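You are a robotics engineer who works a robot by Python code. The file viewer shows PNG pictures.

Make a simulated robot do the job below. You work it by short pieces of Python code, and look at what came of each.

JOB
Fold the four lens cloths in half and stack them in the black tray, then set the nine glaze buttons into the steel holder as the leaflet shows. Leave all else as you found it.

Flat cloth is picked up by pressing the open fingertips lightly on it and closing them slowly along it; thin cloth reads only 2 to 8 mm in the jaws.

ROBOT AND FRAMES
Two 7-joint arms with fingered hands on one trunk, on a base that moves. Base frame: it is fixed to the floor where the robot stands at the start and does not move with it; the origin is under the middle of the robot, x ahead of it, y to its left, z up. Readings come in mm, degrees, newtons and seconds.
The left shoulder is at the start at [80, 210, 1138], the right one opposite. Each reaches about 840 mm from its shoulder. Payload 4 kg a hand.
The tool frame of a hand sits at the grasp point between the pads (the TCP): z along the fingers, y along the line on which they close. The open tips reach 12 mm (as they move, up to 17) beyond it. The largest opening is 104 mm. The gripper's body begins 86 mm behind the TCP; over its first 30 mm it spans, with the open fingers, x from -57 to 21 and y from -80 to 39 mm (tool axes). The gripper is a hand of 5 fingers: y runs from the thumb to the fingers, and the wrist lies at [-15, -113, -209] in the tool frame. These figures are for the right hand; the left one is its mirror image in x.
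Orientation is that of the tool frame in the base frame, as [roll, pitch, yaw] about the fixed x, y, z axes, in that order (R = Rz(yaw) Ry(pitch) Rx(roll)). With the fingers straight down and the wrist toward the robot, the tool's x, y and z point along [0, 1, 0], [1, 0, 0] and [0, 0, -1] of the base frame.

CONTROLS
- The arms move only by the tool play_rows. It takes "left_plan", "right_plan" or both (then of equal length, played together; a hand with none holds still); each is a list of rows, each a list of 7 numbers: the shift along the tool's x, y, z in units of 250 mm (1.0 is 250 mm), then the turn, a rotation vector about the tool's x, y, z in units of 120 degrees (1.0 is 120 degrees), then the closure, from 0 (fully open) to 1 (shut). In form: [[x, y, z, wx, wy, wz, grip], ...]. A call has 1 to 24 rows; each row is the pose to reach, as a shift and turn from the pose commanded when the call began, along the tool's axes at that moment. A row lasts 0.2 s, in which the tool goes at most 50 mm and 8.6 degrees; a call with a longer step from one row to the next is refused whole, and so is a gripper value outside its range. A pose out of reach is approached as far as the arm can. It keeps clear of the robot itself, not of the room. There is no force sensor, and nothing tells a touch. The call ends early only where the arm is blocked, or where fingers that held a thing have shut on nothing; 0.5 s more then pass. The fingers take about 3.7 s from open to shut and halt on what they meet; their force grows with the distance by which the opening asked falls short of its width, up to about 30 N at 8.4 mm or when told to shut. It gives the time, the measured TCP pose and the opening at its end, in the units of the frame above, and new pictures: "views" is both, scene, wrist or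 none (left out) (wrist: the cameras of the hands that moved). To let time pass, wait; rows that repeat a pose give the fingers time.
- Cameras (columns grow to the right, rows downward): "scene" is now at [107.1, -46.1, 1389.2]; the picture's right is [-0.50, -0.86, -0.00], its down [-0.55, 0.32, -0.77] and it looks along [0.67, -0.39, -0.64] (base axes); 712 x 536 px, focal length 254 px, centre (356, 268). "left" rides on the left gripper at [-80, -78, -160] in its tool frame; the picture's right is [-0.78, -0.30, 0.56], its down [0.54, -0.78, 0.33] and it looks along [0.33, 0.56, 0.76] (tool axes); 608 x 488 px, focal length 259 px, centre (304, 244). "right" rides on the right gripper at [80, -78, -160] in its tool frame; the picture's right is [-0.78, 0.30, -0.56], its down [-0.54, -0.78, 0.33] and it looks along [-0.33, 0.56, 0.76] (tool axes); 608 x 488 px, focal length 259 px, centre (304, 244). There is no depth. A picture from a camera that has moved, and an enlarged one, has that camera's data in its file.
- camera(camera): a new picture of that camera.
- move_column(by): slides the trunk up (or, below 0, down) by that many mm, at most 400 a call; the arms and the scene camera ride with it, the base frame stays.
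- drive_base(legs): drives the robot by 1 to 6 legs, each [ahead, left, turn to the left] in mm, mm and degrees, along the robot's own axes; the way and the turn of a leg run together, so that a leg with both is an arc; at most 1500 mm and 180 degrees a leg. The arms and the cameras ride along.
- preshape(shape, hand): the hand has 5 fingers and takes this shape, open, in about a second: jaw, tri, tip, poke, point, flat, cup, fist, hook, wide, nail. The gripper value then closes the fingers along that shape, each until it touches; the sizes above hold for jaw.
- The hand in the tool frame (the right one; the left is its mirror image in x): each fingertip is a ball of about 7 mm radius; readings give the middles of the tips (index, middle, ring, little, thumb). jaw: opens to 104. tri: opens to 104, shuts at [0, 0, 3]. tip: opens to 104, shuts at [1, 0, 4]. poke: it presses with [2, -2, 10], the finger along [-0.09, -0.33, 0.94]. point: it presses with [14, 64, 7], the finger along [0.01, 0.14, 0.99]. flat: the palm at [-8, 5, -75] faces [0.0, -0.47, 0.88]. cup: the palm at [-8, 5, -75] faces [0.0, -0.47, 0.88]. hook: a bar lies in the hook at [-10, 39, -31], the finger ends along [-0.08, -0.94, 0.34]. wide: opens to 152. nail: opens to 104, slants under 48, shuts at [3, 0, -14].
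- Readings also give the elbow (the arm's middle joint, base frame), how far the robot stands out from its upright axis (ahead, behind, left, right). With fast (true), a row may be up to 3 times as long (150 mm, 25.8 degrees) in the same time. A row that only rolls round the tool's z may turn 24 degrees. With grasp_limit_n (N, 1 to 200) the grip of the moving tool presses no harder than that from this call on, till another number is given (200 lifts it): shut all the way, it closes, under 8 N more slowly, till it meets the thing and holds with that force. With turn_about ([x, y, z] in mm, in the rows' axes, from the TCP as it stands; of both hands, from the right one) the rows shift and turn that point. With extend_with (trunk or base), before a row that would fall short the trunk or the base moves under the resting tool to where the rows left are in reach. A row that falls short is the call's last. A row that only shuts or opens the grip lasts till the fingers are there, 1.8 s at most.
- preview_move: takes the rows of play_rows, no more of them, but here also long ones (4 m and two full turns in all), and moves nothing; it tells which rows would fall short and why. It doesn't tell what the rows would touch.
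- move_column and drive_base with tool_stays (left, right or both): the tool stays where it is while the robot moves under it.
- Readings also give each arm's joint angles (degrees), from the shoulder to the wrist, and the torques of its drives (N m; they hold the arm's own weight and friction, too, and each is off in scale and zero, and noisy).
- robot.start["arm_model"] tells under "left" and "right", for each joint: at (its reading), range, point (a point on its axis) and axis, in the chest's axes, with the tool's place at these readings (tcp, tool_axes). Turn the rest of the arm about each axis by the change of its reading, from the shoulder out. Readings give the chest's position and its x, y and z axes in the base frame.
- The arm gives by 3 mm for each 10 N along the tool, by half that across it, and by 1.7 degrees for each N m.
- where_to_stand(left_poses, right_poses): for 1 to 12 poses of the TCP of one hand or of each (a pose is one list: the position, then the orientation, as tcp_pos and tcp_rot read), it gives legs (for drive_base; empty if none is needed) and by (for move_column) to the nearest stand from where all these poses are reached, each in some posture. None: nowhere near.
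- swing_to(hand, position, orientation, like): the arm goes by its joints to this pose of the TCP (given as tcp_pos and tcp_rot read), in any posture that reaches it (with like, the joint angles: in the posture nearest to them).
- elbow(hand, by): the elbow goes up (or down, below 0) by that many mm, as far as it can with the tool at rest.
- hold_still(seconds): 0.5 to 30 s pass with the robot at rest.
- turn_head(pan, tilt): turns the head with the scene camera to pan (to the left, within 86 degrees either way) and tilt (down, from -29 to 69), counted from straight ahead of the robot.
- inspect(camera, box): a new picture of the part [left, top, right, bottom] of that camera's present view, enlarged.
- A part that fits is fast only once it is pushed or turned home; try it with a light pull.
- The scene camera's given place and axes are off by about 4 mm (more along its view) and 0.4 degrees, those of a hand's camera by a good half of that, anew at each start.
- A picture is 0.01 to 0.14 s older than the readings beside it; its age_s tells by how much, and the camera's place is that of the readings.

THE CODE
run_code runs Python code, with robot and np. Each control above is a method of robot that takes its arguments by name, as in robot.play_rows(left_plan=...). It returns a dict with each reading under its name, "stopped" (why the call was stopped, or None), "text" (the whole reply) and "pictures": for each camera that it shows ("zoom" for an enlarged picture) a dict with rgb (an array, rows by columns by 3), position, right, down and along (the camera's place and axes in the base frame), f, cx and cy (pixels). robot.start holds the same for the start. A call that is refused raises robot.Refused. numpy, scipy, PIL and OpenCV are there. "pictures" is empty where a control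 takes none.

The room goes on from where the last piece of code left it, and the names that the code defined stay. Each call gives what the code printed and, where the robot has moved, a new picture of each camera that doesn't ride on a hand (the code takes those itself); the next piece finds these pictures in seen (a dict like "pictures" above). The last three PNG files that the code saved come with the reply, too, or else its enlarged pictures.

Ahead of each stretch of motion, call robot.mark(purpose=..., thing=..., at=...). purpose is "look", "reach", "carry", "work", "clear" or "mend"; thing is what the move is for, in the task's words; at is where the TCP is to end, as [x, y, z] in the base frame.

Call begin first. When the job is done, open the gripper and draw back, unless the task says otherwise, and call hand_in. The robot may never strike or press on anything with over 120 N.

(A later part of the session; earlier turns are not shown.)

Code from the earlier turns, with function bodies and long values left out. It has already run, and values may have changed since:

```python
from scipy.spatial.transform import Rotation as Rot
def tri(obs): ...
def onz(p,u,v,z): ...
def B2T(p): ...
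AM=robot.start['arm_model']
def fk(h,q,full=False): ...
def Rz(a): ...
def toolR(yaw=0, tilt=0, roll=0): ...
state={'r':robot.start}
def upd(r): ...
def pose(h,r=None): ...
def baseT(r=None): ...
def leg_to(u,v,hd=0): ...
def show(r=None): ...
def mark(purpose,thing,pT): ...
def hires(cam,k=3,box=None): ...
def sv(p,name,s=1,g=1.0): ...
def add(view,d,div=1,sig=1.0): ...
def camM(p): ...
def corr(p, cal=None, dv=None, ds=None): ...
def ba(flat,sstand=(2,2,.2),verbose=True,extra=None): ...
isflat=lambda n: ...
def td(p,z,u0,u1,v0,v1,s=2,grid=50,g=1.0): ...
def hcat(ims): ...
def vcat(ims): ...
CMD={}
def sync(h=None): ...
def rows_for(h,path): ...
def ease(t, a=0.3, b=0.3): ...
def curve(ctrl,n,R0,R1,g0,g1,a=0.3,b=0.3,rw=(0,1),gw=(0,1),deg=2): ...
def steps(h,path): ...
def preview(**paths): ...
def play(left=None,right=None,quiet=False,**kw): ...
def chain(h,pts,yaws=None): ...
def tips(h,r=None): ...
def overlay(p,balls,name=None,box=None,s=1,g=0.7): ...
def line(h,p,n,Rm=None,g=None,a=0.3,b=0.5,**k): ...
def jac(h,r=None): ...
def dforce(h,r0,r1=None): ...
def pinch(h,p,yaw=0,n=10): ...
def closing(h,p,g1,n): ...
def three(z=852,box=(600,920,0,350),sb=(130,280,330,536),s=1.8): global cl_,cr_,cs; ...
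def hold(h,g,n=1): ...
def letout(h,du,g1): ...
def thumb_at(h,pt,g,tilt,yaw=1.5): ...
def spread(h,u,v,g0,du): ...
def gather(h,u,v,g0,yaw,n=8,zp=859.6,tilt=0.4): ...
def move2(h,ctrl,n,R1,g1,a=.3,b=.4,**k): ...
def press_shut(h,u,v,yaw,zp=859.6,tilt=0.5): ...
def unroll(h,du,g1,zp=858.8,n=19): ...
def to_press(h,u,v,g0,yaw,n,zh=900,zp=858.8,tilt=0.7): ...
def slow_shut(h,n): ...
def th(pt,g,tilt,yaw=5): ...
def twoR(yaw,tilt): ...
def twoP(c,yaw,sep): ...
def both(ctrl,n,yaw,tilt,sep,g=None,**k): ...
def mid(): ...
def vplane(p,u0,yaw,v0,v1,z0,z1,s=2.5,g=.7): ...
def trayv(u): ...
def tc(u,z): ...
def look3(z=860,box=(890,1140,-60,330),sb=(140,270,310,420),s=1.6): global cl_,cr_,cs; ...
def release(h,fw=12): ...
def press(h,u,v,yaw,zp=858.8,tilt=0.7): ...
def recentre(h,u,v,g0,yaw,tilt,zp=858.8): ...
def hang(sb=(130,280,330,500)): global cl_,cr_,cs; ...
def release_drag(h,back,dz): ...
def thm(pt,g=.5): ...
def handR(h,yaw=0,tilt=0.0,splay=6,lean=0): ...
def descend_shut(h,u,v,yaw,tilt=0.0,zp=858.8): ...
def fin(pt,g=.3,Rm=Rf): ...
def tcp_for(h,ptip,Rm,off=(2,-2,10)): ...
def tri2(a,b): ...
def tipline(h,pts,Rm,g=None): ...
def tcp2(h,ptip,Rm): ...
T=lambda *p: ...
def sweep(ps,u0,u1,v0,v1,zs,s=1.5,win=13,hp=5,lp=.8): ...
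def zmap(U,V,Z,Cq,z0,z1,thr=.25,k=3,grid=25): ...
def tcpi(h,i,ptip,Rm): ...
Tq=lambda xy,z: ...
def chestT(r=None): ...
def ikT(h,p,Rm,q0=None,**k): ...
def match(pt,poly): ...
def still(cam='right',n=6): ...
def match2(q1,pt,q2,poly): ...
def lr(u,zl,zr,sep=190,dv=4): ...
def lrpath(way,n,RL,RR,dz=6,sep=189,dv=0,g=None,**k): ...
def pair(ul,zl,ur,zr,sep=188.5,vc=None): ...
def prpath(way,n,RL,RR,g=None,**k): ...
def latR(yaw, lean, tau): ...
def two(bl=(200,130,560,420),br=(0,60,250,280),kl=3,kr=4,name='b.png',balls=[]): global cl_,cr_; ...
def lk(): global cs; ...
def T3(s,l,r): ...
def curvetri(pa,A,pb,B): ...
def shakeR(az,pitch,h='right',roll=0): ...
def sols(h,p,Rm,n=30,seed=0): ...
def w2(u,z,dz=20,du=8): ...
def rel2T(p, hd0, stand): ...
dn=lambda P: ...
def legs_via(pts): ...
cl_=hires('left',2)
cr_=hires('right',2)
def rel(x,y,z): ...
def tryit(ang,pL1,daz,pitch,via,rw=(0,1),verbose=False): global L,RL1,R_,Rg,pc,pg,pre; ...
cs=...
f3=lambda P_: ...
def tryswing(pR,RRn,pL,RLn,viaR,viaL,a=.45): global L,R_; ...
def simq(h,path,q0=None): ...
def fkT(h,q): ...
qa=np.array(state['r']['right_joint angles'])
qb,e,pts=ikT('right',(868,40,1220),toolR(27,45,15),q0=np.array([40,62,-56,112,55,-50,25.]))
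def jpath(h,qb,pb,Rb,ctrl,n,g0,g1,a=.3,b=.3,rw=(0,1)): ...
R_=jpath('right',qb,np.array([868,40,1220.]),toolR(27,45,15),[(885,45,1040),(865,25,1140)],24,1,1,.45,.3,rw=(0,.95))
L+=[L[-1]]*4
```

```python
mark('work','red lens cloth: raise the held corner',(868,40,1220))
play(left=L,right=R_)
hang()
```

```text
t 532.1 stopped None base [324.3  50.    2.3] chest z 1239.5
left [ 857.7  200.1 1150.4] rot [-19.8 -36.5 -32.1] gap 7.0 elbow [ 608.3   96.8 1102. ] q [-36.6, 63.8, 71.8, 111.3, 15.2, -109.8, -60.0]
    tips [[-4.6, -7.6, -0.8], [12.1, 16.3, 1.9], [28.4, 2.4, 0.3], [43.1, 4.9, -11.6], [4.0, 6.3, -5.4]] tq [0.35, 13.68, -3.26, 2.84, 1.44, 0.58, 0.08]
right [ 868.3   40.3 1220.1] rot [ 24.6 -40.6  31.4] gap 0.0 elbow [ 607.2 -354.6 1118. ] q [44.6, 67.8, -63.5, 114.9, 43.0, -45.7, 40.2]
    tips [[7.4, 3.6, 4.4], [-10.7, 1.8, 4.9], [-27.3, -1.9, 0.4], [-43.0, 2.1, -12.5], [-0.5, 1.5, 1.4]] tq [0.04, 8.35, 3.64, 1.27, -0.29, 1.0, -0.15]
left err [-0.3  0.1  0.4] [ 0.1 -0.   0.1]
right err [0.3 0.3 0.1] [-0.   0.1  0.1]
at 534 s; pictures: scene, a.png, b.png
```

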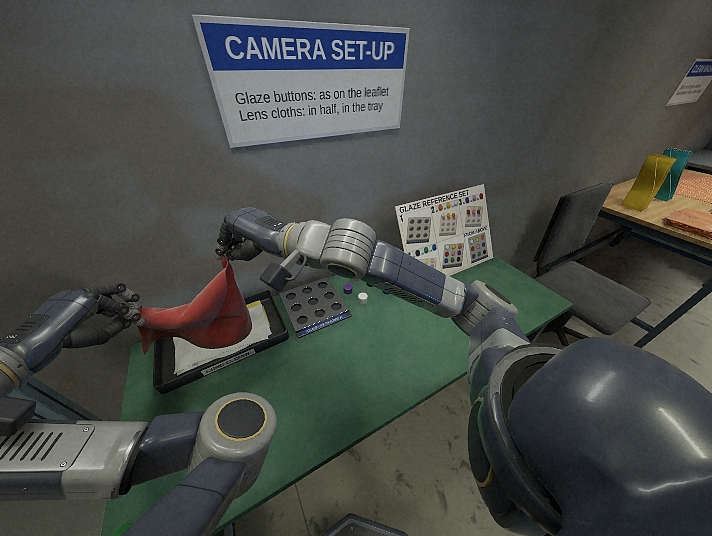

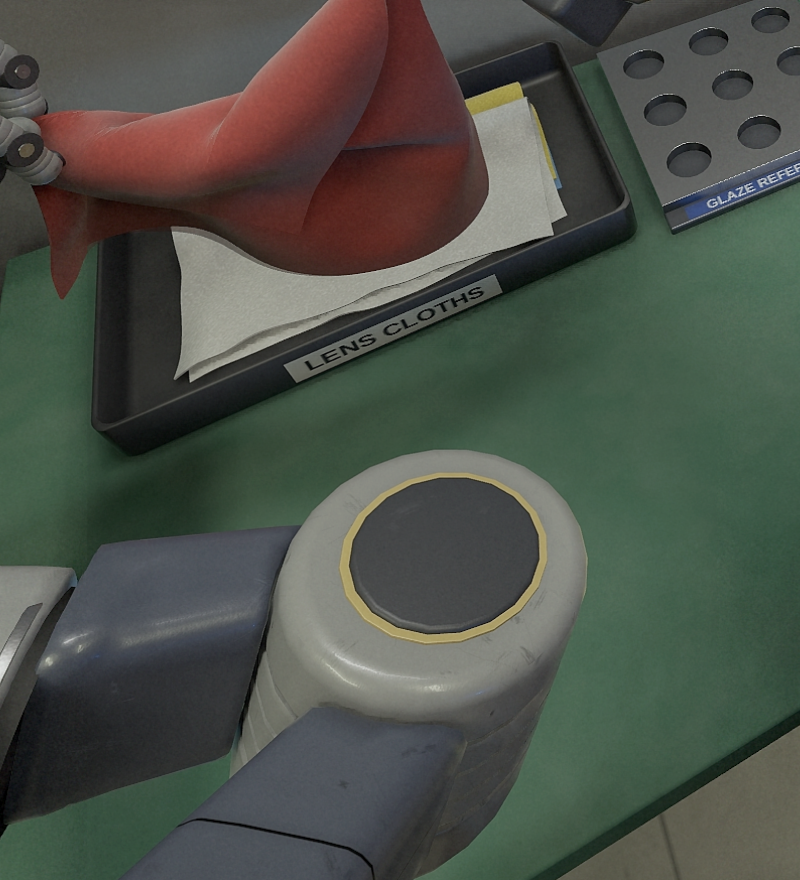

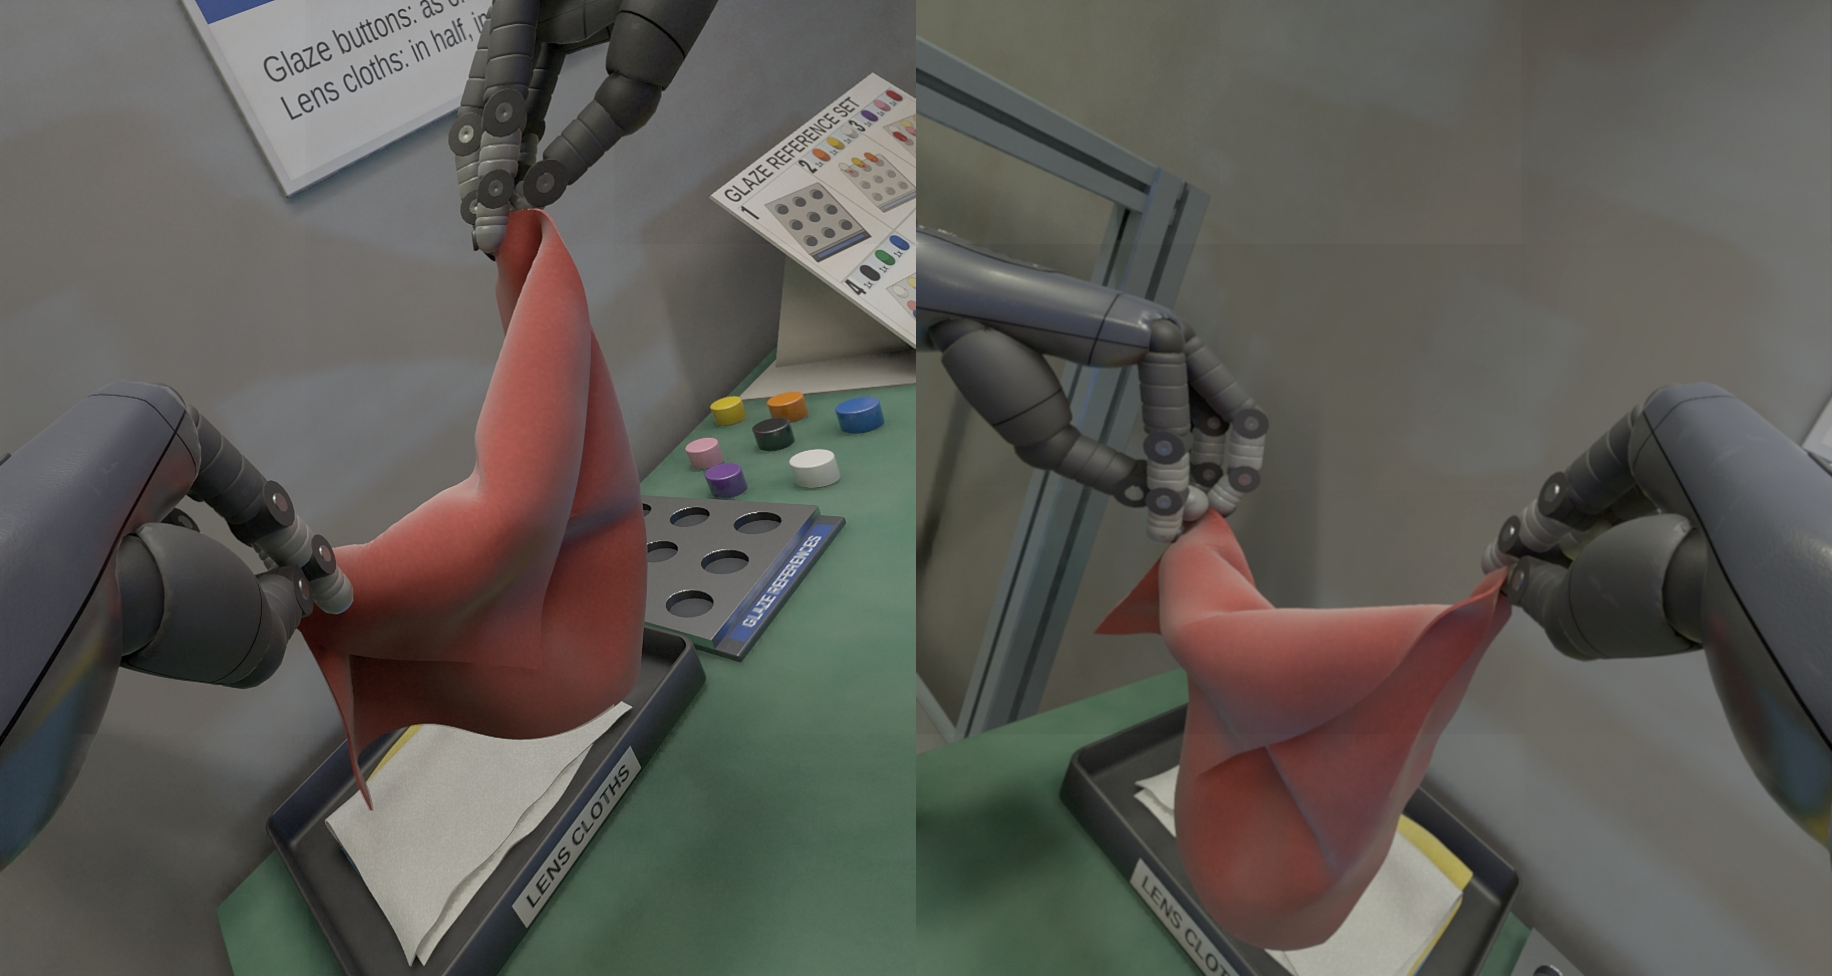

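```python
R0=CMD['left'][1];Rg=shakeR(-45,25,'left')
rv=Rot.from_matrix(R0.T@Rg).as_rotvec();print(np.degrees(np.linalg.norm(rv)))
Rh=R0@Rot.from_rotvec(rv*.6).as_matrix()
L=curve([CMD['left'][0],(858,185,1110),(845,195,1080),(815,222,1070)],16,R0,Rh,1,.62,.25,.3,rw=(.25,1),gw=(.1,.6))
r=preview(left=L)
for i,a in enumerate(simq('left',L)):
    if i%4==3: print(np.round(a[0]),np.round(a[2][3]),np.round(a[2][5]))
print([round(np.linalg.norm(x[0]-CMD['right'][0])) for x in L])
```

```text
81.52650422323366
{'left': array([8.6, 4.8])} every row is in reach
left fingertips at the last pose, as now bent (base frame): [[831.0, -98.0, 1071.0], [859.0, -89.0, 1067.0], [849.0, -78.0, 1050.0], [853.0, -59.0, 1048.0], [844.0, -88.0, 1073.0]]
[ -40.   61.   75.  111.   17. -106.  -62.] [ 594.   90. 1088.] [ 694.  346. 1210.]
[-49.  59.  88. 115.  19. -98. -57.] [ 563.   64. 1084.] [ 673.  332. 1166.]
[-54.  62. 101. 121.  19. -95. -49.] [ 550.   43. 1100.] [ 634.  329. 1140.]
[-56.  66. 108. 125.  18. -92. -42.] [ 548.   30. 1122.] [ 609.  324. 1132.]
[175, 176, 177, 179, 182, 185, 190, 197, 204, 211, 218, 225, 231, 236, 240, 242]
at 534 s; pictures: scene
```

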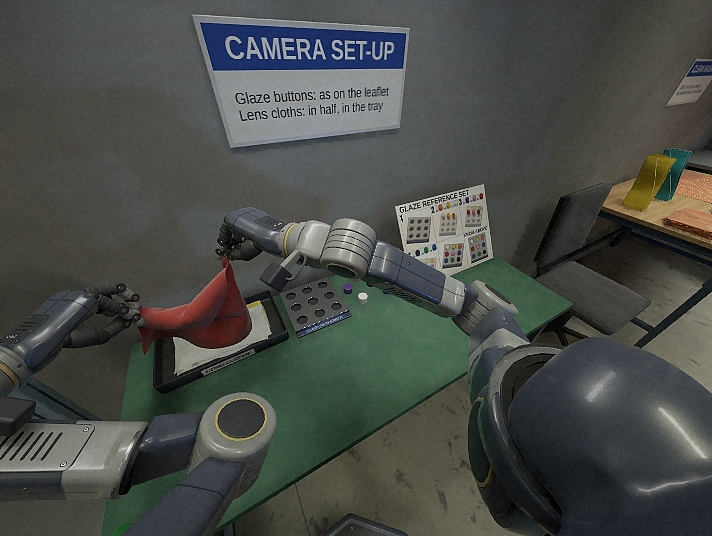

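```python
mark('clear','red lens cloth: let go of the first pinch',(815,222,1070))
play(left=L)
hang((130,230,330,450))
```

```text
t 537.3 stopped None base [324.3  50.    2.3] chest z 1241.0
left [ 814.9  222.6 1070.3] rot [-46.3 -31.2  10.4] gap 38.2 elbow [ 547.1   31.5 1117. ] q [-55.7, 64.4, 108.0, 125.0, 18.8, -93.1, -41.4]
    tips [[-6.5, 27.3, 3.8], [10.7, 27.6, 4.3], [27.9, 27.9, 0.2], [42.4, 29.5, -12.0], [0.2, -28.1, 3.6]] tq [-0.02, 11.32, -3.64, 4.17, 1.55, 0.13, 0.06]
right [ 868.3   40.1 1219.6] rot [ 24.6 -40.6  31.4] gap 0.0 elbow [ 606.2 -355.  1118. ] q [44.7, 67.5, -63.7, 114.8, 42.8, -45.5, 40.0]
    tips [[8.2, 4.0, 3.5], [-10.7, 1.8, 4.9], [-27.3, -1.9, 0.4], [-43.0, 2.1, -12.5], [-0.5, 1.5, 1.4]] tq [0.43, 8.23, 3.69, 1.86, -0.32, 1.0, -0.18]
left err [-0.1  0.6  0.3] [-0.1  0.1 -0.1]
at 540 s; pictures: scene, a.png, b.png
```

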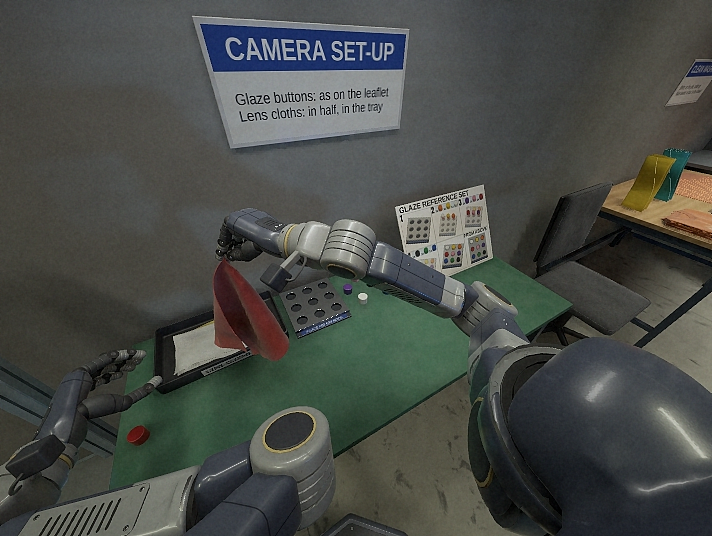

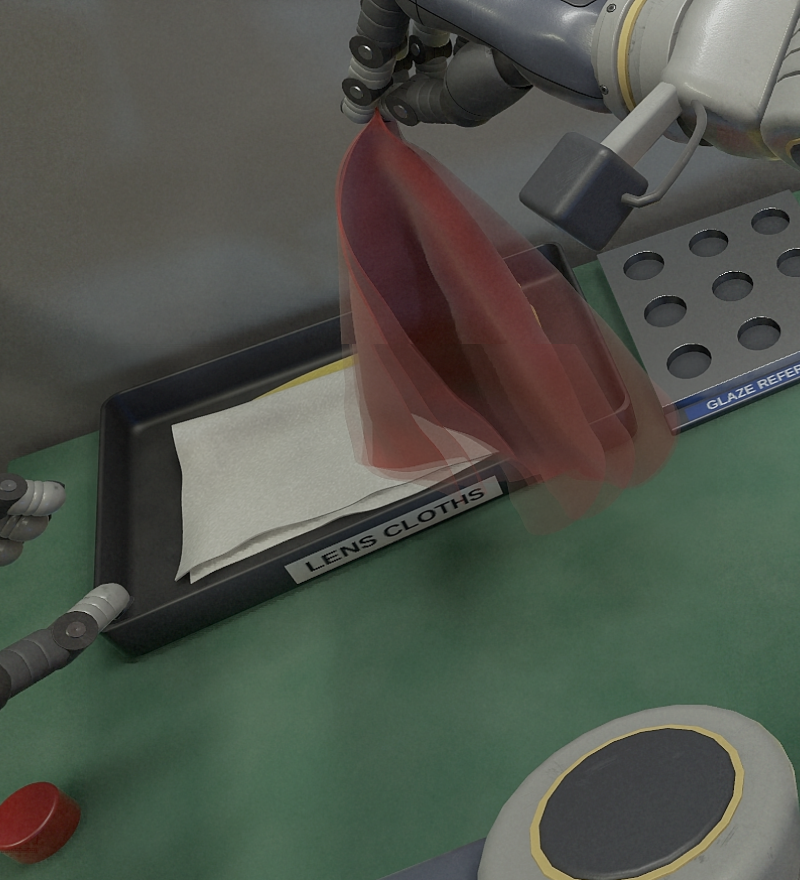

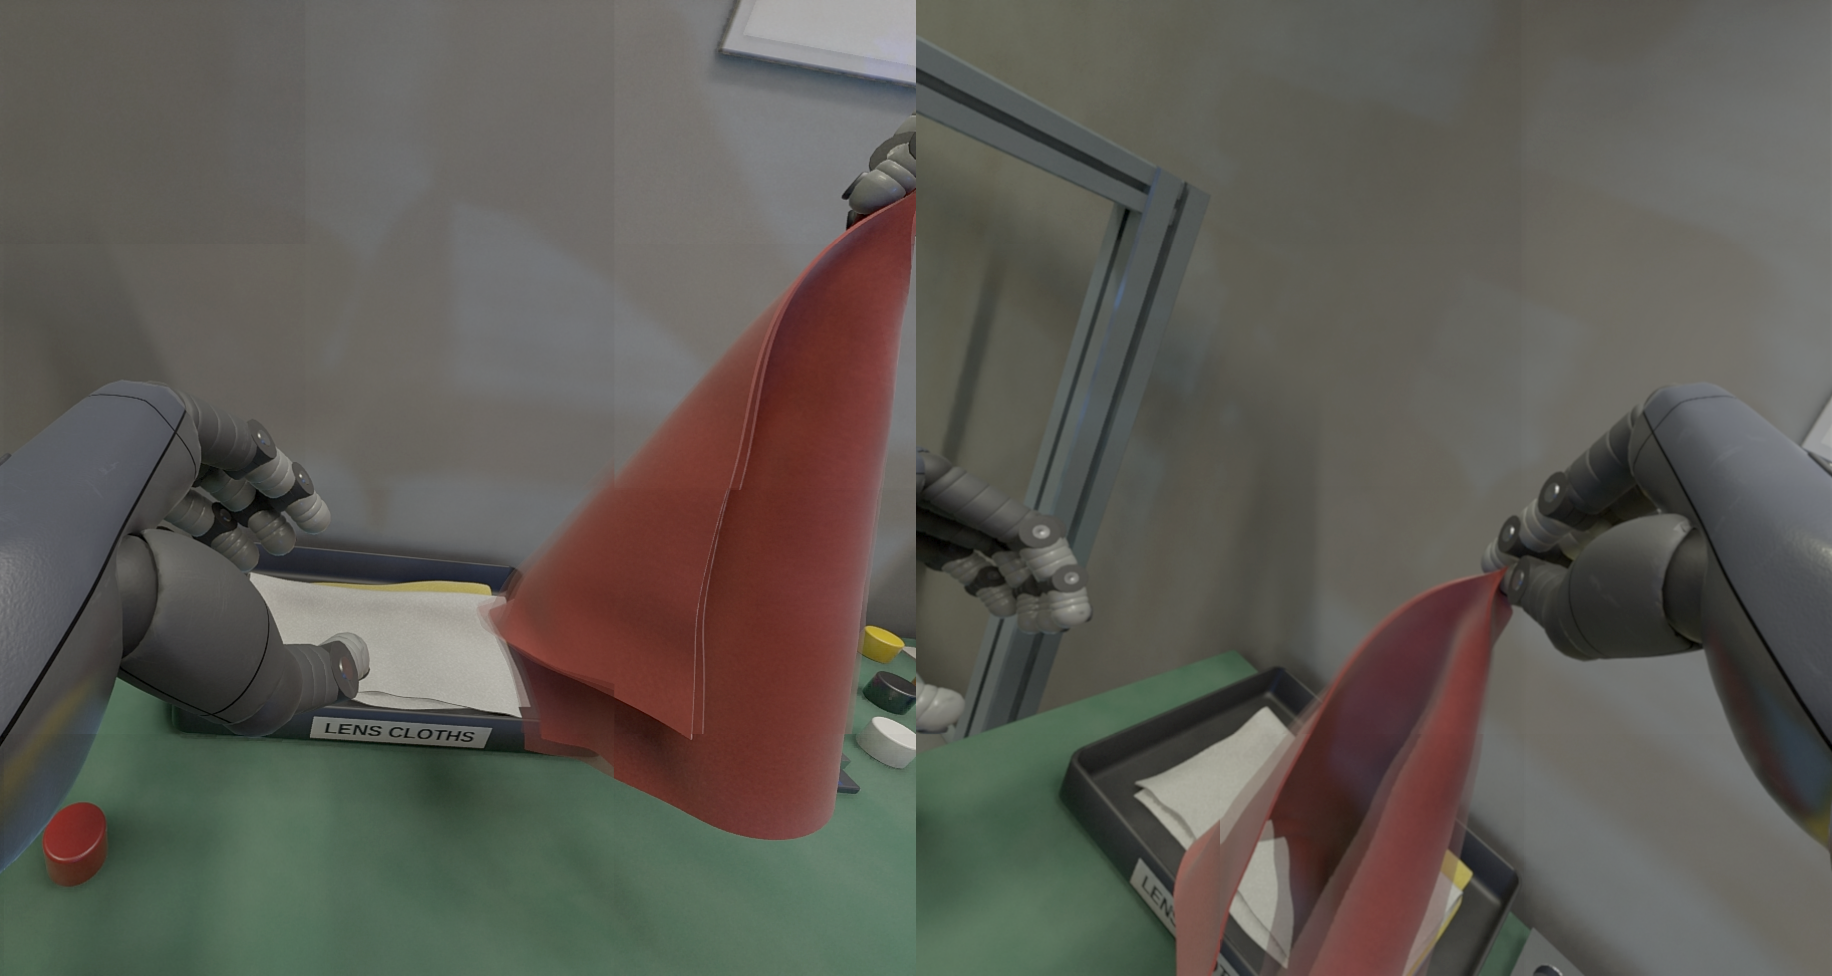

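```python
import time
time.sleep(2)
hang((130,230,330,450))
```

```text
at 544 s; pictures: a.png, b.png
```

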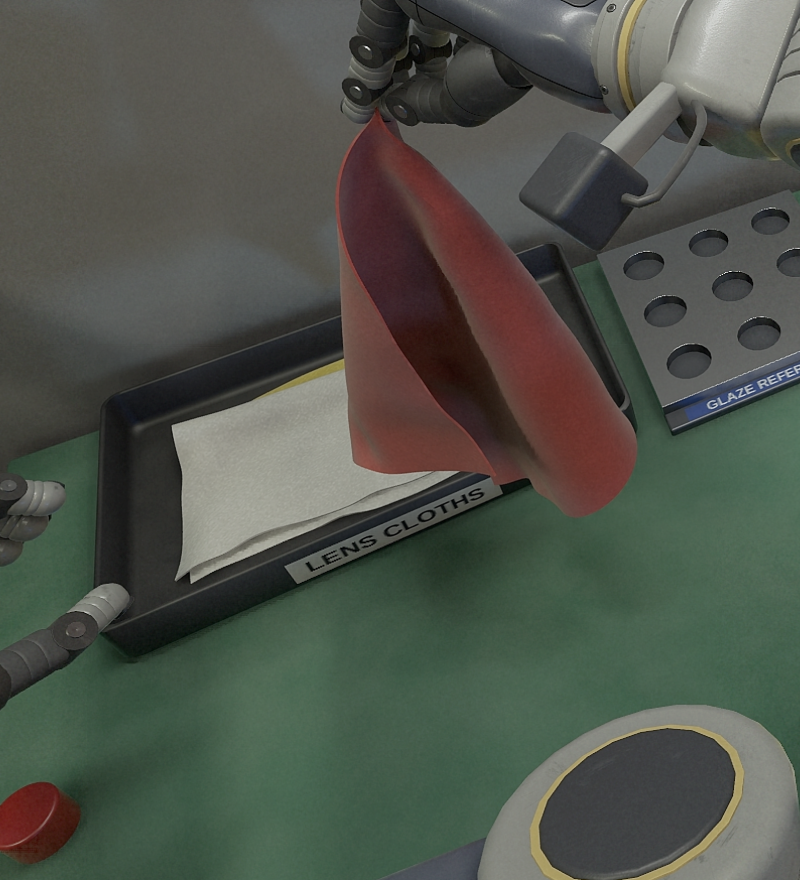

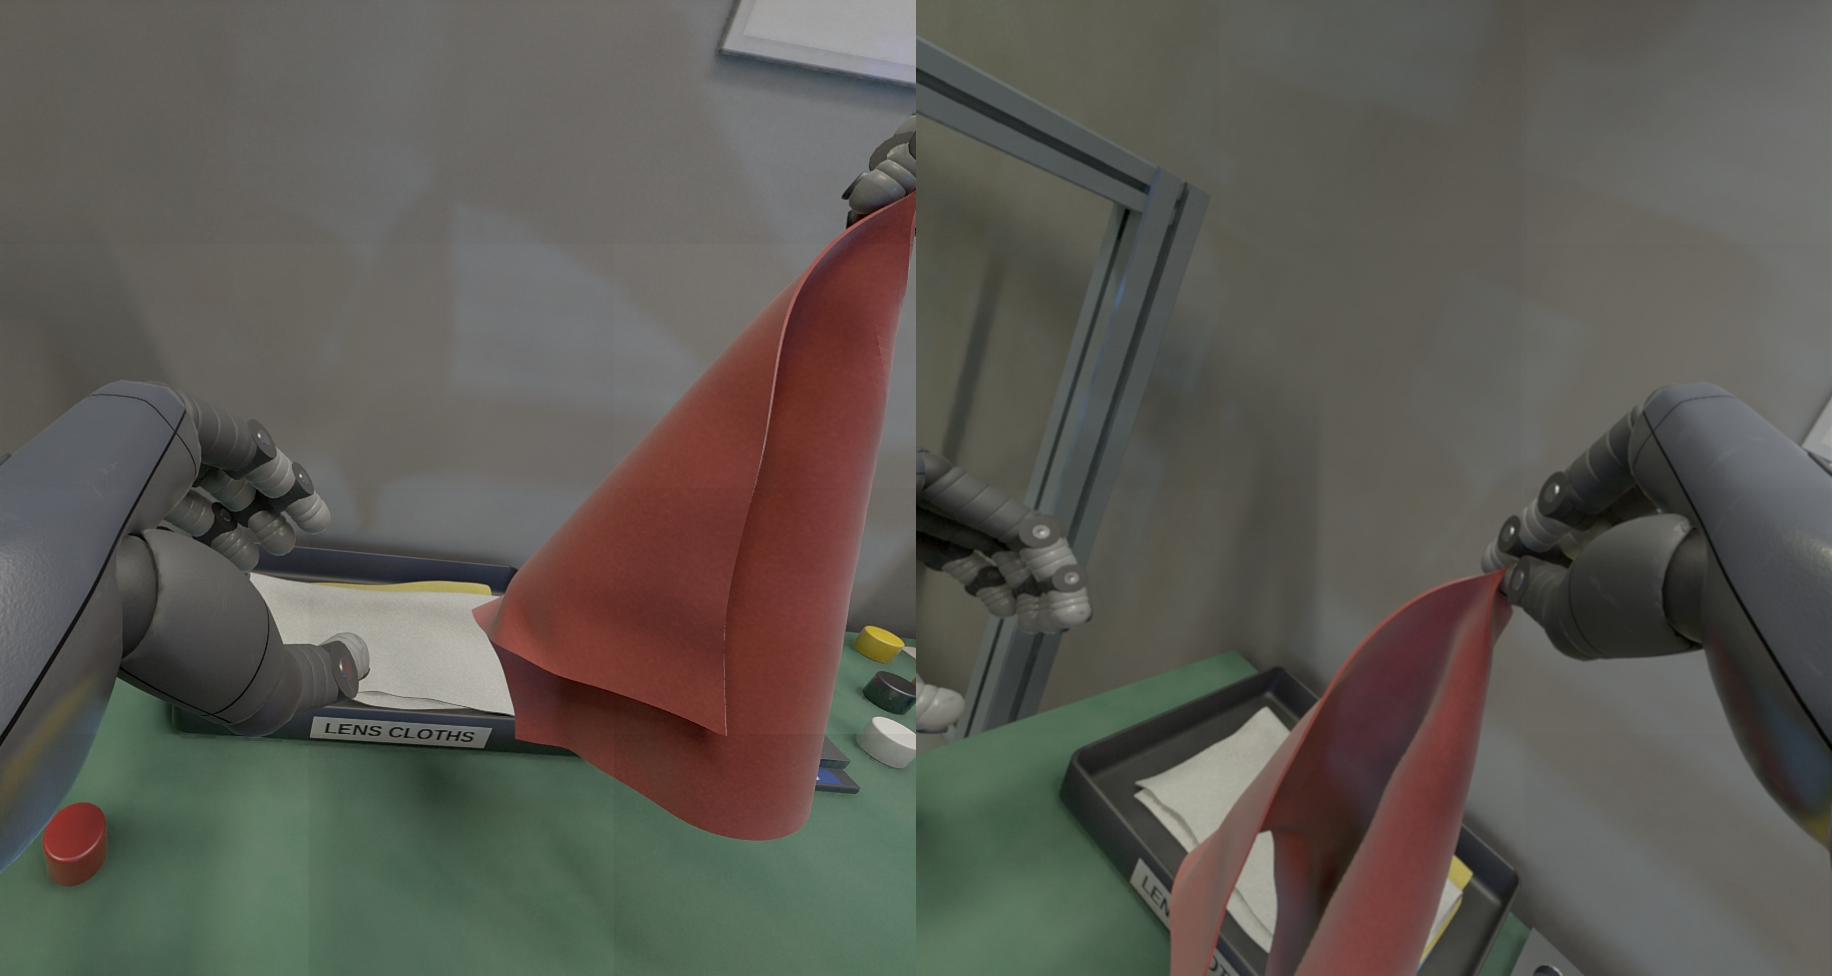

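```python
S_,Lc,Rc=corr(cs),corr(cl_),corr(cr_)
print('corner',tri([(S_,495,476),(Lc,726+300,735)]))
side_s=[(480,450),(455,420),(420,380),(380,310),(352,255),(339,200)]
side_l=[(726+300,735),(725+300,660),(735+300,580),(755+300,490),(772+300,410),(785+300,330),(810+300,270),(860+300,220)]
for o in curvetri(S_,side_s,Lc,side_l): print('side',np.round(o[0]),np.round(o[1],1))
low_s=[(470,472),(440,471),(400,473),(370,470),(354,464)]
low_l=[(726+300,735),(690+300,712),(640+300,695),(580+300,680),(540+300,662),(497+300,643)]
for o in curvetri(S_,low_s,Lc,low_l): print('low',np.round(o[0]),np.round(o[1],1))
print(tips('right'))
```

```text
corner (array([ 802.2,   52.7, 1029.1]), [0.6, 0.6])
side [ 810.   55. 1044.] [0.3 0.3]
side [ 816.   61. 1066.] [0.1 0.1]
side [ 822.   68. 1095.] [0.1 0.1]
side [ 833.   72. 1137.] [0. 0.]
side [ 843.   74. 1165.] [0.1 0.1]
side [ 853.   71. 1189.] [0.1 0.1]
low [ 810.   64. 1030.] [0.1 0.1]
low [ 824.   78. 1024.] [0. 0.]
low [ 838.   98. 1017.] [0.1 0.1]
low [ 850.  112. 1015.] [0. 0.]
low [ 863.  121. 1009.] [0.1 0.1]
[[ 867.6   49.6 1221.5]
 [ 878.3   35.  1215.6]
 [ 883.8   18.5 1213. ]
 [ 889.4    0.6 1221.7]
 [ 870.2   40.9 1219.6]]
at 544 s; pictures: none, as the robot has not moved
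```

```python
a=hires('scene',6,(195,225,265,295));b=hires('right',6,(240,235,350,345));c=hires('left',6,(520,60,608,170))
I=hcat([overlay(a,[],s=2,g=.7),overlay(b,[],g=.7),overlay(c,[],g=.7)]);print(I.size)
if I.width>1900: I=I.resize((1900,I.height*1900//I.width))
I.save('c.png')
```

```text
(2028, 840)
at 544 s; pictures: c.png
```

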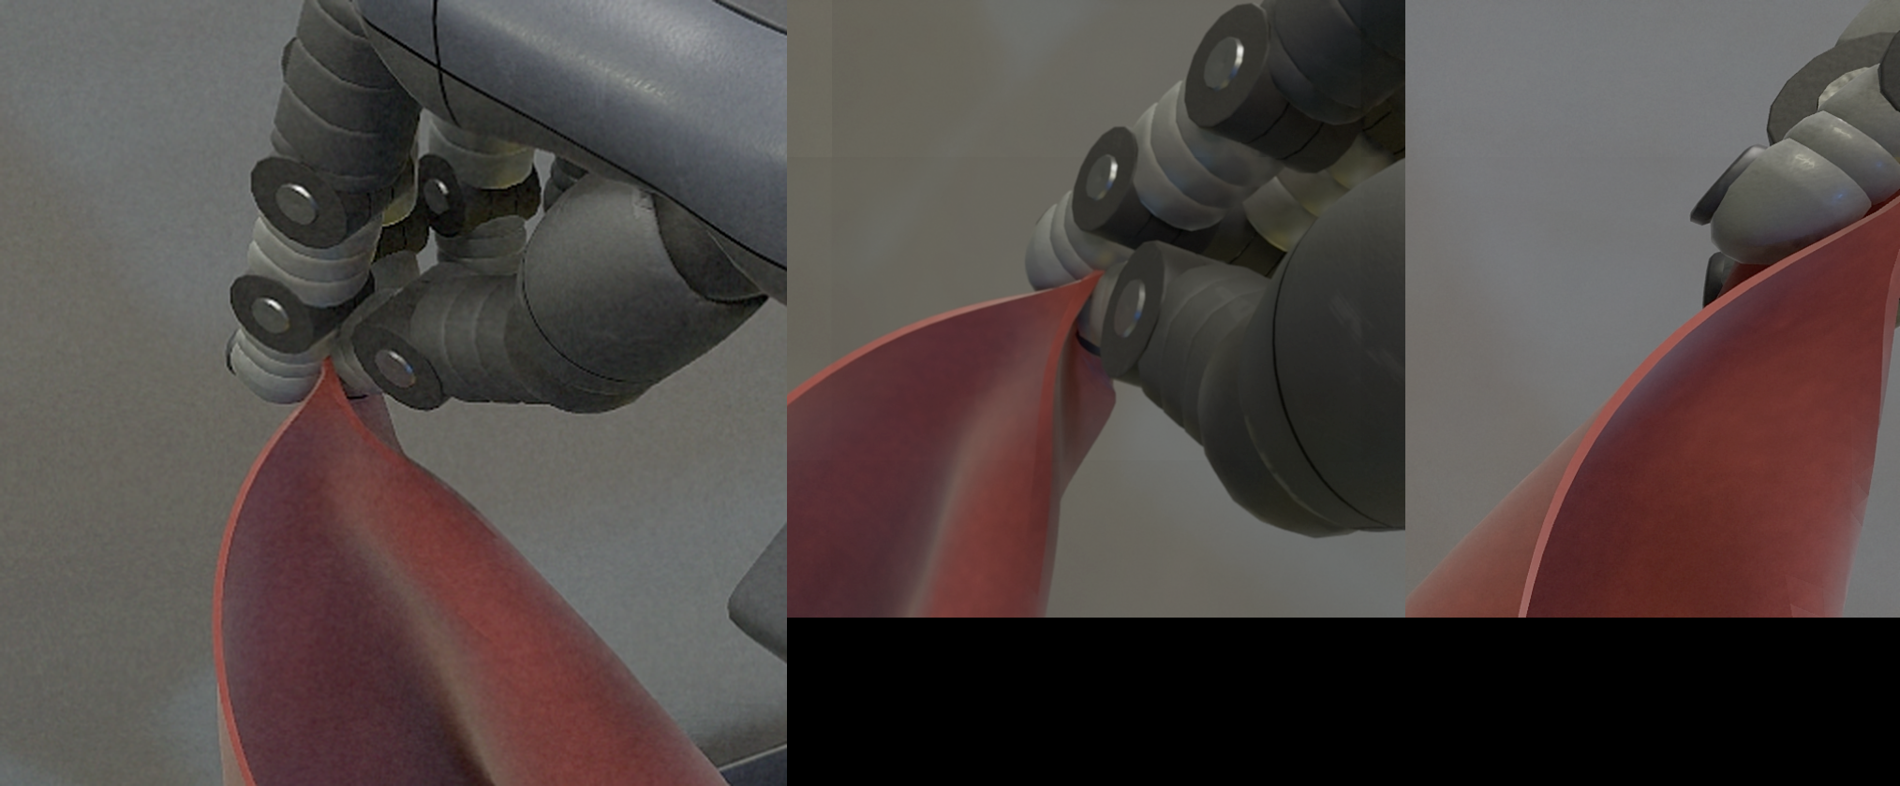

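```python
b_s=[(497,478),(525,482),(550,503),(585,517),(615,500),(635,460)]
b_l=[(516+300,738),(570+300,748),(620+300,778),(680+300,815),(740+300,838),(790+300,835),(810+300,812)]
for o in curvetri(S_,b_s,Lc,b_l): print('bottom',np.round(o[0]),np.round(o[1],1))
print('cams',B2T(S_['position']),B2T(Lc['position']),B2T(Rc['position']))
for az,p in [(15,(815,62,1040)),(0,(825,80,1040)),(0,(830,110,1040)),(-15,(830,110,1040))]:
    Rm=shakeR(az,15,'left');q,e,pts=ikT('left',p,Rm);print(az,np.round(q),round(e,1),np.round(pts[3]),np.round(pts[5]))
    print('   ',[ (np.round(q).tolist(),np.round(e).tolist(),round(m)) for q,e,m in sols('left',p,Rm,n=20)][:3])
```

```text
bottom [897.  63. 902.] [2.8 2.8]
bottom [872.  47. 924.] [0. 0.]
bottom [834.  35. 946.] [0.1 0.1]
bottom [794.  19. 977.] [0. 0.]
bottom [825.   0. 936.] [0. 0.]
bottom [894. -22. 871.] [0. 0.]
cams [ 404.7  171.8 1492.2] [ 526.3  470.1 1186.9] [ 645.6  245.5 1288.6]
15 [-95.  75. 104.  70.  17.  69.   5.] 0.0 [ 368.  -26. 1167.] [ 645. -101. 1080.]
    [([-89.0, 89.0, 125.0, 70.0, -11.0, 69.0, 22.0], [403.0, -37.0, 1246.0], 18), ([-89.0, 46.0, 57.0, 70.0, 65.0, 89.0, -17.0], [394.0, 55.0, 1025.0], 18), ([-90.0, 86.0, 120.0, 70.0, -5.0, 68.0, 18.0], [393.0, -37.0, 1230.0], 17)]
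0 [-103.   72.  106.   88.   20.   44.    1.] 0.0 [ 328.  -15. 1153.] [ 619.  -33. 1080.]
    [([-88.0, 28.0, 44.0, 88.0, -94.0, -81.0, 150.0], [396.0, 135.0, 969.0], 19), ([-92.0, 30.0, 50.0, 88.0, -97.0, -79.0, 150.0], [387.0, 126.0, 974.0], 15), ([-93.0, 92.0, 128.0, 88.0, -27.0, 46.0, 33.0], [382.0, -35.0, 1264.0], 14)]
0 [-102.   71.  107.   93.   21.   38.   -0.] 0.0 [ 332.  -14. 1149.] [ 624.   -3. 1080.]
    [([-75.0, 21.0, 29.0, 93.0, 94.0, 85.0, -32.0], [417.0, 175.0, 954.0], 30), ([-87.0, 24.0, 45.0, 93.0, -91.0, -79.0, 148.0], [397.0, 154.0, 961.0], 20), ([-89.0, 25.0, 48.0, 93.0, -92.0, -78.0, 148.0], [392.0, 148.0, 963.0], 18)]
-15 [-107.   68.  110.  105.   29.   15.   -7.] 0.0 [ 311.   -2. 1133.] [ 602.   54. 1080.]
    [([-61.0, 9.0, 14.0, 105.0, 108.0, 75.0, -38.0], [410.0, 239.0, 941.0], 40), ([-47.0, 8.0, -2.0, 105.0, 110.0, 77.0, -37.0], [418.0, 247.0, 941.0], 38), ([-43.0, 8.0, -6.0, 105.0, 110.0, 77.0, -37.0], [420.0, 249.0, 941.0], 38)]
at 544 s; pictures: none, as the robot has not moved
```

```python
A0=np.array([802.2,52.7,1029.1]);P0=CMD['right'][0].copy()
for yaw,pR in [(-22,(880,40,1220)),(-22,(880,70,1220)),(-35,(880,40,1220))]:
    A=np.array(pR)+Rz(yaw-27)@(A0-P0)
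    az=51+yaw-27-25
    Rg=shakeR(az,18,'left');pre=A+np.array([0,0,12])-Rg[:,2]*55
    R_=curve([P0,pR],20,CMD['right'][1],toolR(yaw,45,15),1,1,.3,.4)
    L=curve([CMD['left'][0],(770,200,1068),pre],20,CMD['left'][1],Rg,.62,.66,.3,.4)
    print(yaw,pR,'A',np.round(A),'az',az,'pre',np.round(pre))
    preview(left=L,right=R_)
    a=simq('left',L)[-1];b=simq('right',R_)[-1];print(np.round(a[0]),np.round(a[2][3]),np.round(a[2][5]),'|',np.round(b[0]),np.round(b[2][3]),np.round(b[2][5]))
```

```text
-22 (880, 40, 1220) A [ 846.   98. 1029.] az -23 pre [ 798.  118. 1058.]
{'left': array([7.5, 3. ]), 'right': array([0.8, 2.9])} left hand would fall short: row 18, 19, 20 (row 18: the arm would meet the robot's body; short by 7.0 mm and 4.0 degrees; another posture of the arm reaches the last pose; with extend_with the robot looks for a place from which the rows are in reach)
left fingertips at the last pose, as now bent (base frame): [[808.0, -170.0, 1063.0], [804.0, -166.0, 1047.0], [799.0, -159.0, 1032.0], [789.0, -146.0, 1021.0], [767.0, -207.0, 1057.0]]
right fingertips at the last pose, as now bent (base frame): [[842.0, -284.0, 1222.0], [831.0, -299.0, 1216.0], [818.0, -310.0, 1214.0], [803.0, -321.0, 1222.0], [833.0, -289.0, 1220.0]]
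[-98.  95. 128. 119.  80. -24. -80.] [ 353.  -31. 1280.] [ 566.   93. 1109.] | [   8.   72.  -67.  108.  -13. -107.   74.] [ 696. -203. 1140.] [ 650.   59. 1280.]
-22 (880, 70, 1220) A [ 846.  128. 1029.] az -23 pre [ 798.  148. 1058.]
{'left': array([5.7, 3. ]), 'right': array([2.1, 2.9])} every row is in reach
left fingertips at the last pose, as now bent (base frame): [[819.0, -142.0, 1063.0], [816.0, -138.0, 1047.0], [810.0, -131.0, 1032.0], [800.0, -118.0, 1021.0], [779.0, -179.0, 1058.0]]
right fingertips at the last pose, as now bent (base frame): [[853.0, -257.0, 1221.0], [842.0, -271.0, 1216.0], [829.0, -282.0, 1214.0], [814.0, -293.0, 1222.0], [844.0, -262.0, 1220.0]]
[-94.  96. 131. 122.  66. -29. -66.] [ 378.  -33. 1283.] [ 566.  123. 1109.] | [   2.   73.  -67.  104.  -14. -108.   76.] [ 702. -175. 1146.] [ 650.   89. 1280.]
-35 (880, 40, 1220) A [ 860.  104. 1029.] az -36 pre [ 818.  135. 1058.]
{'left': array([6.6, 2.4]), 'right': array([0.8, 3.7])} every row is in reach
left fingertips at the last pose, as now bent (base frame): [[835.0, -167.0, 1063.0], [833.0, -163.0, 1047.0], [829.0, -155.0, 1032.0], [822.0, -140.0, 1021.0], [787.0, -195.0, 1058.0]]
right fingertips at the last pose, as now bent (base frame): [[842.0, -286.0, 1222.0], [829.0, -299.0, 1216.0], [813.0, -306.0, 1214.0], [796.0, -313.0, 1222.0], [833.0, -290.0, 1220.0]]
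[-84.  94. 130. 123.  37. -45. -46.] [ 430.  -34. 1274.] [ 587.  163. 1109.] | [  -5.   67.  -58.   98.  -30. -115.   68.] [ 689. -138. 1113.] [ 660.  110. 1280.]
at 544 s; pictures: scene
```

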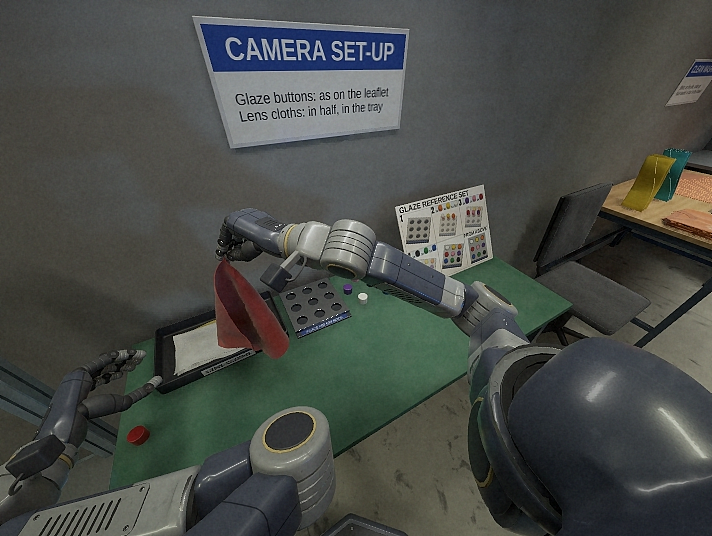

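```python
def selfmotion(h,p,Rm,q0,n=60,step=4):
    c,C=chestT();lo,hi=np.array(AM[h]['range']).T;res={}
    for sg in (1,-1):
        q=np.array(q0,float);prev=None;out=[]
        for i in range(n):
            t,R,pts,axs=fk(h,q,True);J=np.vstack([np.cross(axs,t-pts).T/200,axs.T]);nv=np.linalg.svd(J)[2][-1]
            if prev is None: nv*=sg*np.sign(nv[2])
            elif nv@prev<0: nv=-nv
            prev=nv;qn,e,pts=ikT(h,p,Rm,q0=q+nv*step)
            if e>1 or np.linalg.norm(qn-q)<.5: break
            q=qn;out.append((q.copy(),pts[3]))
        res[sg]=out
    return res
q0=np.array(state['r']['left_joint angles'])
res=selfmotion('left',*CMD['left'],q0,n=70,step=5)
for q,e in res[-1][::5]: print(np.round(q),np.round(e))
print(chestT()[0])
```

```text
[-57.  62. 107. 125.  20. -91. -39.] [ 537.   34. 1103.]
[-62.  46. 101. 125.  28. -84. -24.] [ 492.   65. 1035.]
[-66.  30.  96. 125.  34. -76. -10.] [448. 120. 981.]
[-68.  13.  89. 125.  38. -66.   4.] [410. 192. 949.]
[-58.   4.  74. 125.  40. -60.  13.] [392. 242. 941.]
[-41.   2.  56. 125.  40. -59.  15.] [389. 251. 941.]
[-24.   1.  38. 125.  40. -58.  15.] [388. 255. 940.]
[ -6.   1.  20. 125.  40. -58.  16.] [387. 257. 940.]
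[ 12.   1.   2. 125.  40. -58.  16.] [386. 259. 940.]
[ 29.   1. -15. 125.  40. -57.  16.] [386. 261. 940.]
[ 47.   1. -33. 125.  40. -57.  17.] [385. 263. 940.]
[ 64.   2. -51. 125.  40. -57.  17.] [385. 266. 941.]
[ 82.   3. -69. 125.  40. -56.  18.] [383. 273. 941.]
[ 95.   9. -86. 125.  40. -52.  25.] [374. 307. 944.]
[ 331.    48.6 1241. ]
at 544 s; pictures: none, as the robot has not moved
```

```python
mark('reach','red lens cloth: second corner (left elbow down for the approach)',CMD['left'][0])
upd(robot.elbow(hand='left',by=-175));show()
for yaw,pR,mis in [(-15,(872,60,1220),18),(-22,(872,60,1220),15)]:
    A=np.array(pR)+Rz(yaw-27)@(A0-P0)
    az=51+yaw-27-mis
    Rg=shakeR(az,18,'left');pre=A+np.array([0,0,12])-Rg[:,2]*50
    R_=curve([P0,pR],20,CMD['right'][1],toolR(yaw,45,15),1,1,.3,.4)
    L=curve([CMD['left'][0],(770,200,1068),pre],20,CMD['left'][1],Rg,.62,.66,.3,.4)
    print(yaw,pR,'A',np.round(A),'az',az,'pre',np.round(pre))
    preview(left=L,right=R_)
    a=simq('left',L)[-1];b=simq('right',R_)[-1];print(np.round(a[0]),np.round(a[2][3]),np.round(a[2][5]),'|',np.round(b[0]),np.round(b[2][3]),np.round(b[2][5]))
```

```text
t 545.7 stopped None base [324.3  50.    2.3] chest z 1240.4
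left [ 815.1  223.1 1070.3] rot [-46.3 -31.3  10.4] gap 38.2 elbow [409.8 195.4 948. ] q [-66.8, 12.6, 88.1, 124.9, 39.3, -66.3, 4.5]
    tips [[-6.5, 27.3, 3.8], [10.7, 27.6, 4.3], [27.9, 27.9, 0.2], [42.4, 29.5, -12.0], [0.2, -28.1, 3.6]] tq [0.01, 4.42, -0.8, 7.38, 1.08, 1.12, 0.0]
right [ 868.4   40.4 1219.6] rot [ 24.6 -40.6  31.4] gap 0.0 elbow [ 606.2 -355.  1118. ] q [44.7, 67.6, -63.7, 114.7, 42.9, -45.5, 40.0]
    tips [[8.5, 4.0, 5.3], [-10.7, 1.8, 4.9], [-27.3, -1.9, 0.4], [-43.0, 2.1, -12.5], [-0.5, 1.5, 1.4]] tq [0.2, 8.29, 3.65, 1.52, -0.33, 1.04, -0.14]
-15 (872, 60, 1220) A [ 832.  113. 1029.] az -9 pre [ 785.  121. 1057.]
{'left': array([7.4, 3.6]), 'right': array([1.3, 2.5])} left hand would fall short: row 13, 14, 15, 16, 17, 18, 19, 20 (row 13: the arm would meet the robot's body; short by 9.0 mm and 5.0 degrees; another posture of the arm reaches the last pose; with extend_with the robot looks for a place from which the rows are in reach)
left fingertips at the last pose, as now bent (base frame): [[792.0, -157.0, 1061.0], [788.0, -155.0, 1045.0], [780.0, -149.0, 1030.0], [767.0, -139.0, 1020.0], [762.0, -203.0, 1056.0]]
right fingertips at the last pose, as now bent (base frame): [[842.0, -262.0, 1221.0], [833.0, -278.0, 1216.0], [820.0, -290.0, 1214.0], [807.0, -303.0, 1222.0], [833.0, -268.0, 1220.0]]
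[ -94.  106.  138.  111.  118.  -38. -119.] [ 380.  -20. 1335.] [ 566.   41. 1107.] | [   9.   71.  -66.  111.  -10. -102.   73.] [ 694. -208. 1136.] [ 641.   51. 1280.]
-22 (872, 60, 1220) A [ 838.  118. 1029.] az -13 pre [ 792.  129. 1057.]
{'left': array([6.9, 3.4]), 'right': array([1.3, 2.9])} left hand would fall short: row 15, 16, 17, 18, 19, 20 (row 15: the arm would meet the robot's body; short by 4.0 mm and 3.0 degrees; another posture of the arm reaches the last pose; with extend_with the robot looks for a place from which the rows are in reach)
left fingertips at the last pose, as now bent (base frame): [[803.0, -154.0, 1061.0], [799.0, -151.0, 1045.0], [792.0, -145.0, 1030.0], [780.0, -135.0, 1020.0], [770.0, -198.0, 1056.0]]
right fingertips at the last pose, as now bent (base frame): [[842.0, -263.0, 1221.0], [831.0, -278.0, 1216.0], [818.0, -288.0, 1214.0], [803.0, -299.0, 1222.0], [833.0, -268.0, 1220.0]]
[ -96.  101.  133.  114.  110.  -30. -110.] [ 368.  -26. 1312.] [ 568.   64. 1107.] | [   4.   73.  -67.  106.  -13. -110.   75.] [ 701. -183. 1145.] [ 642.   79. 1280.]
at 546 s; pictures: scene
```

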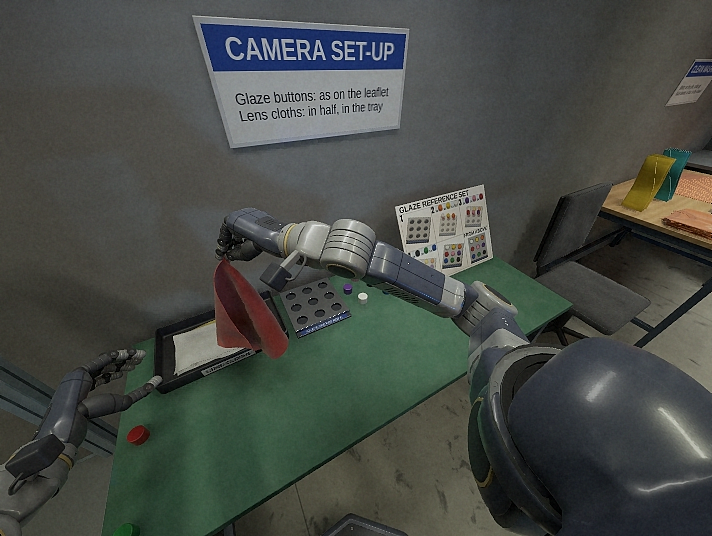

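```python
yaw,pR,mis=-18,(872,60,1220),18
A=np.array(pR)+Rz(yaw-27)@(A0-P0);az=51+yaw-27-mis
Rg=shakeR(az,18,'left');pre=A+np.array([0,0,12])-Rg[:,2]*50
print(np.round(A),az,np.round(pre))
qb,e,pts=ikT('left',pre,Rg,q0=np.array([-60,15,20,110,-70,-70,130.]));print(np.round(qb),e,np.round(pts[3]))
res=selfmotion('left',pre,Rg,qb,n=30,step=5)
for sg in (1,-1):
    for q,e in res[sg][::4]: print(sg,np.round(q),np.round(e))
qa=np.array(state['r']['left_joint angles'])
for s in np.linspace(0,1,9):
    p,Rm,pts=fkT('left',qa+(qb-qa)*s);print(round(s,2),np.round(p),np.round(Rm[:,2],2),np.round(Rm[:,1],2),np.round(pts[3]),np.round(pts[5]))
```

```text
[ 834.  116. 1029.] -12 [ 788.  125. 1057.]
[-68.   7.  15. 113. -73. -85. 136.] 0.0030830893023090448 [402. 246. 940.]
1 [-71.   7.  19. 113. -73. -85. 136.] [400. 245. 940.]
1 [-84.   8.  33. 113. -74. -83. 136.] [392. 238. 941.]
1 [-98.  10.  48. 113. -76. -81. 135.] [382. 229. 942.]
-1 [-64.   7.  11. 113. -72. -86. 137.] [404. 248. 940.]
-1 [-51.   7.  -3. 113. -71. -87. 137.] [411. 253. 940.]
-1 [-37.   7. -18. 113. -70. -89. 138.] [418. 259. 940.]
-1 [-24.   8. -32. 113. -69. -91. 138.] [426. 265. 941.]
-1 [-10.   9. -47. 113. -67. -93. 139.] [437. 273. 942.]
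-1 [  2.  13. -62. 113. -65. -97. 141.] [455. 285. 945.]
-1 [  11.   19.  -75.  113.  -59. -103.  144.] [487. 304. 955.]
-1 [  15.   29.  -86.  113.  -51. -111.  150.] [532. 326. 977.]
0.0 [ 813.  225. 1070.] [ 0.5 -0.6 -0.6] [0.8 0.4 0.4] [410. 197. 947.] [ 607.  328. 1132.]
0.12 [ 816.  196. 1036.] [ 0.4 -0.7 -0.6] [0.9 0.4 0.2] [407. 203. 946.] [ 623.  297. 1133.]
0.25 [ 815.  176. 1008.] [ 0.4 -0.6 -0.7] [0.9 0.5 0. ] [405. 209. 945.] [ 633.  263. 1133.]
0.38 [814. 163. 986.] [ 0.4 -0.6 -0.7] [ 0.8  0.6 -0.1] [403. 216. 943.] [ 637.  228. 1132.]
0.5 [813. 155. 975.] [ 0.4 -0.5 -0.7] [ 0.7  0.7 -0.1] [402. 222. 942.] [ 635.  191. 1130.]
0.62 [811. 151. 975.] [ 0.5 -0.4 -0.7] [ 0.6  0.8 -0.1] [401. 229. 942.] [ 627.  154. 1126.]
0.75 [809. 147. 990.] [ 0.7 -0.3 -0.7] [ 0.4  0.9 -0. ] [401. 235. 941.] [ 612.  119. 1121.]
0.88 [ 803.  139. 1017.] [ 0.8 -0.2 -0.5] [ 0.3  0.9 -0. ] [402. 241. 940.] [ 592.   86. 1115.]
1.0 [ 788.  125. 1057.] [ 0.9 -0.2 -0.3] [0.2 1.  0. ] [402. 246. 940.] [ 565.   57. 1107.]
at 546 s; pictures: none, as the robot has not moved
```

```python
from PIL import Image,ImageDraw
def cut(p,pts,z):
    return np.array([onz(p,x,y,z) for x,y in pts])
curves={'S roll L':(S_,[(395,165),(425,235),(460,305),(500,400),(535,485)],(255,0,0)),
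'S roll R':(S_,[(420,148),(470,205),(520,268),(570,335),(610,400),(636,450)],(255,120,120)),
'R roll L':(Rc,[(1462-916,620),(1430-916,715),(1385-916,790),(1350-916,865),(1310-916,970)],(0,160,0)),
'R roll R':(Rc,[(1492-916,650),(1478-916,760),(1450-916,880),(1422-916,972)],(120,220,120)),
'L roll R':(Lc,[(1205,290),(1180,420),(1150,580),(1130,700),(1112,800)],(0,0,255)),
'L flap edge':(Lc,side_l,(120,120,255)),
'S flap edge':(S_,side_s,(255,160,0))}
ims=[]
for z in (1000,1040,1080):
    I=Image.new('RGB',(600,600),'white');d=ImageDraw.Draw(I)
    f=lambda u,v:(300-(v-40)*3,300-(u-840)*3)
    for g in range(-100,101,20):
        d.line([f(840+g,-60),f(840+g,140)],fill=(220,220,220));d.line([f(740,40+g),f(940,40+g)],fill=(220,220,220))
        d.text(f(840+g,138),str(840+g),fill='black');d.text(f(745,40+g),str(40+g),fill='black')
    for nme,(p,pts,c) in curves.items():
        Q=cut(p,pts,z);d.line([f(q[0],q[1]) for q in Q],fill=c,width=2)
    d.text((280,5),'z %d'%z,fill='black');ims.append(I)
hcat(ims).save('c.png')
```

```text
at 546 s; pictures: c.png
```

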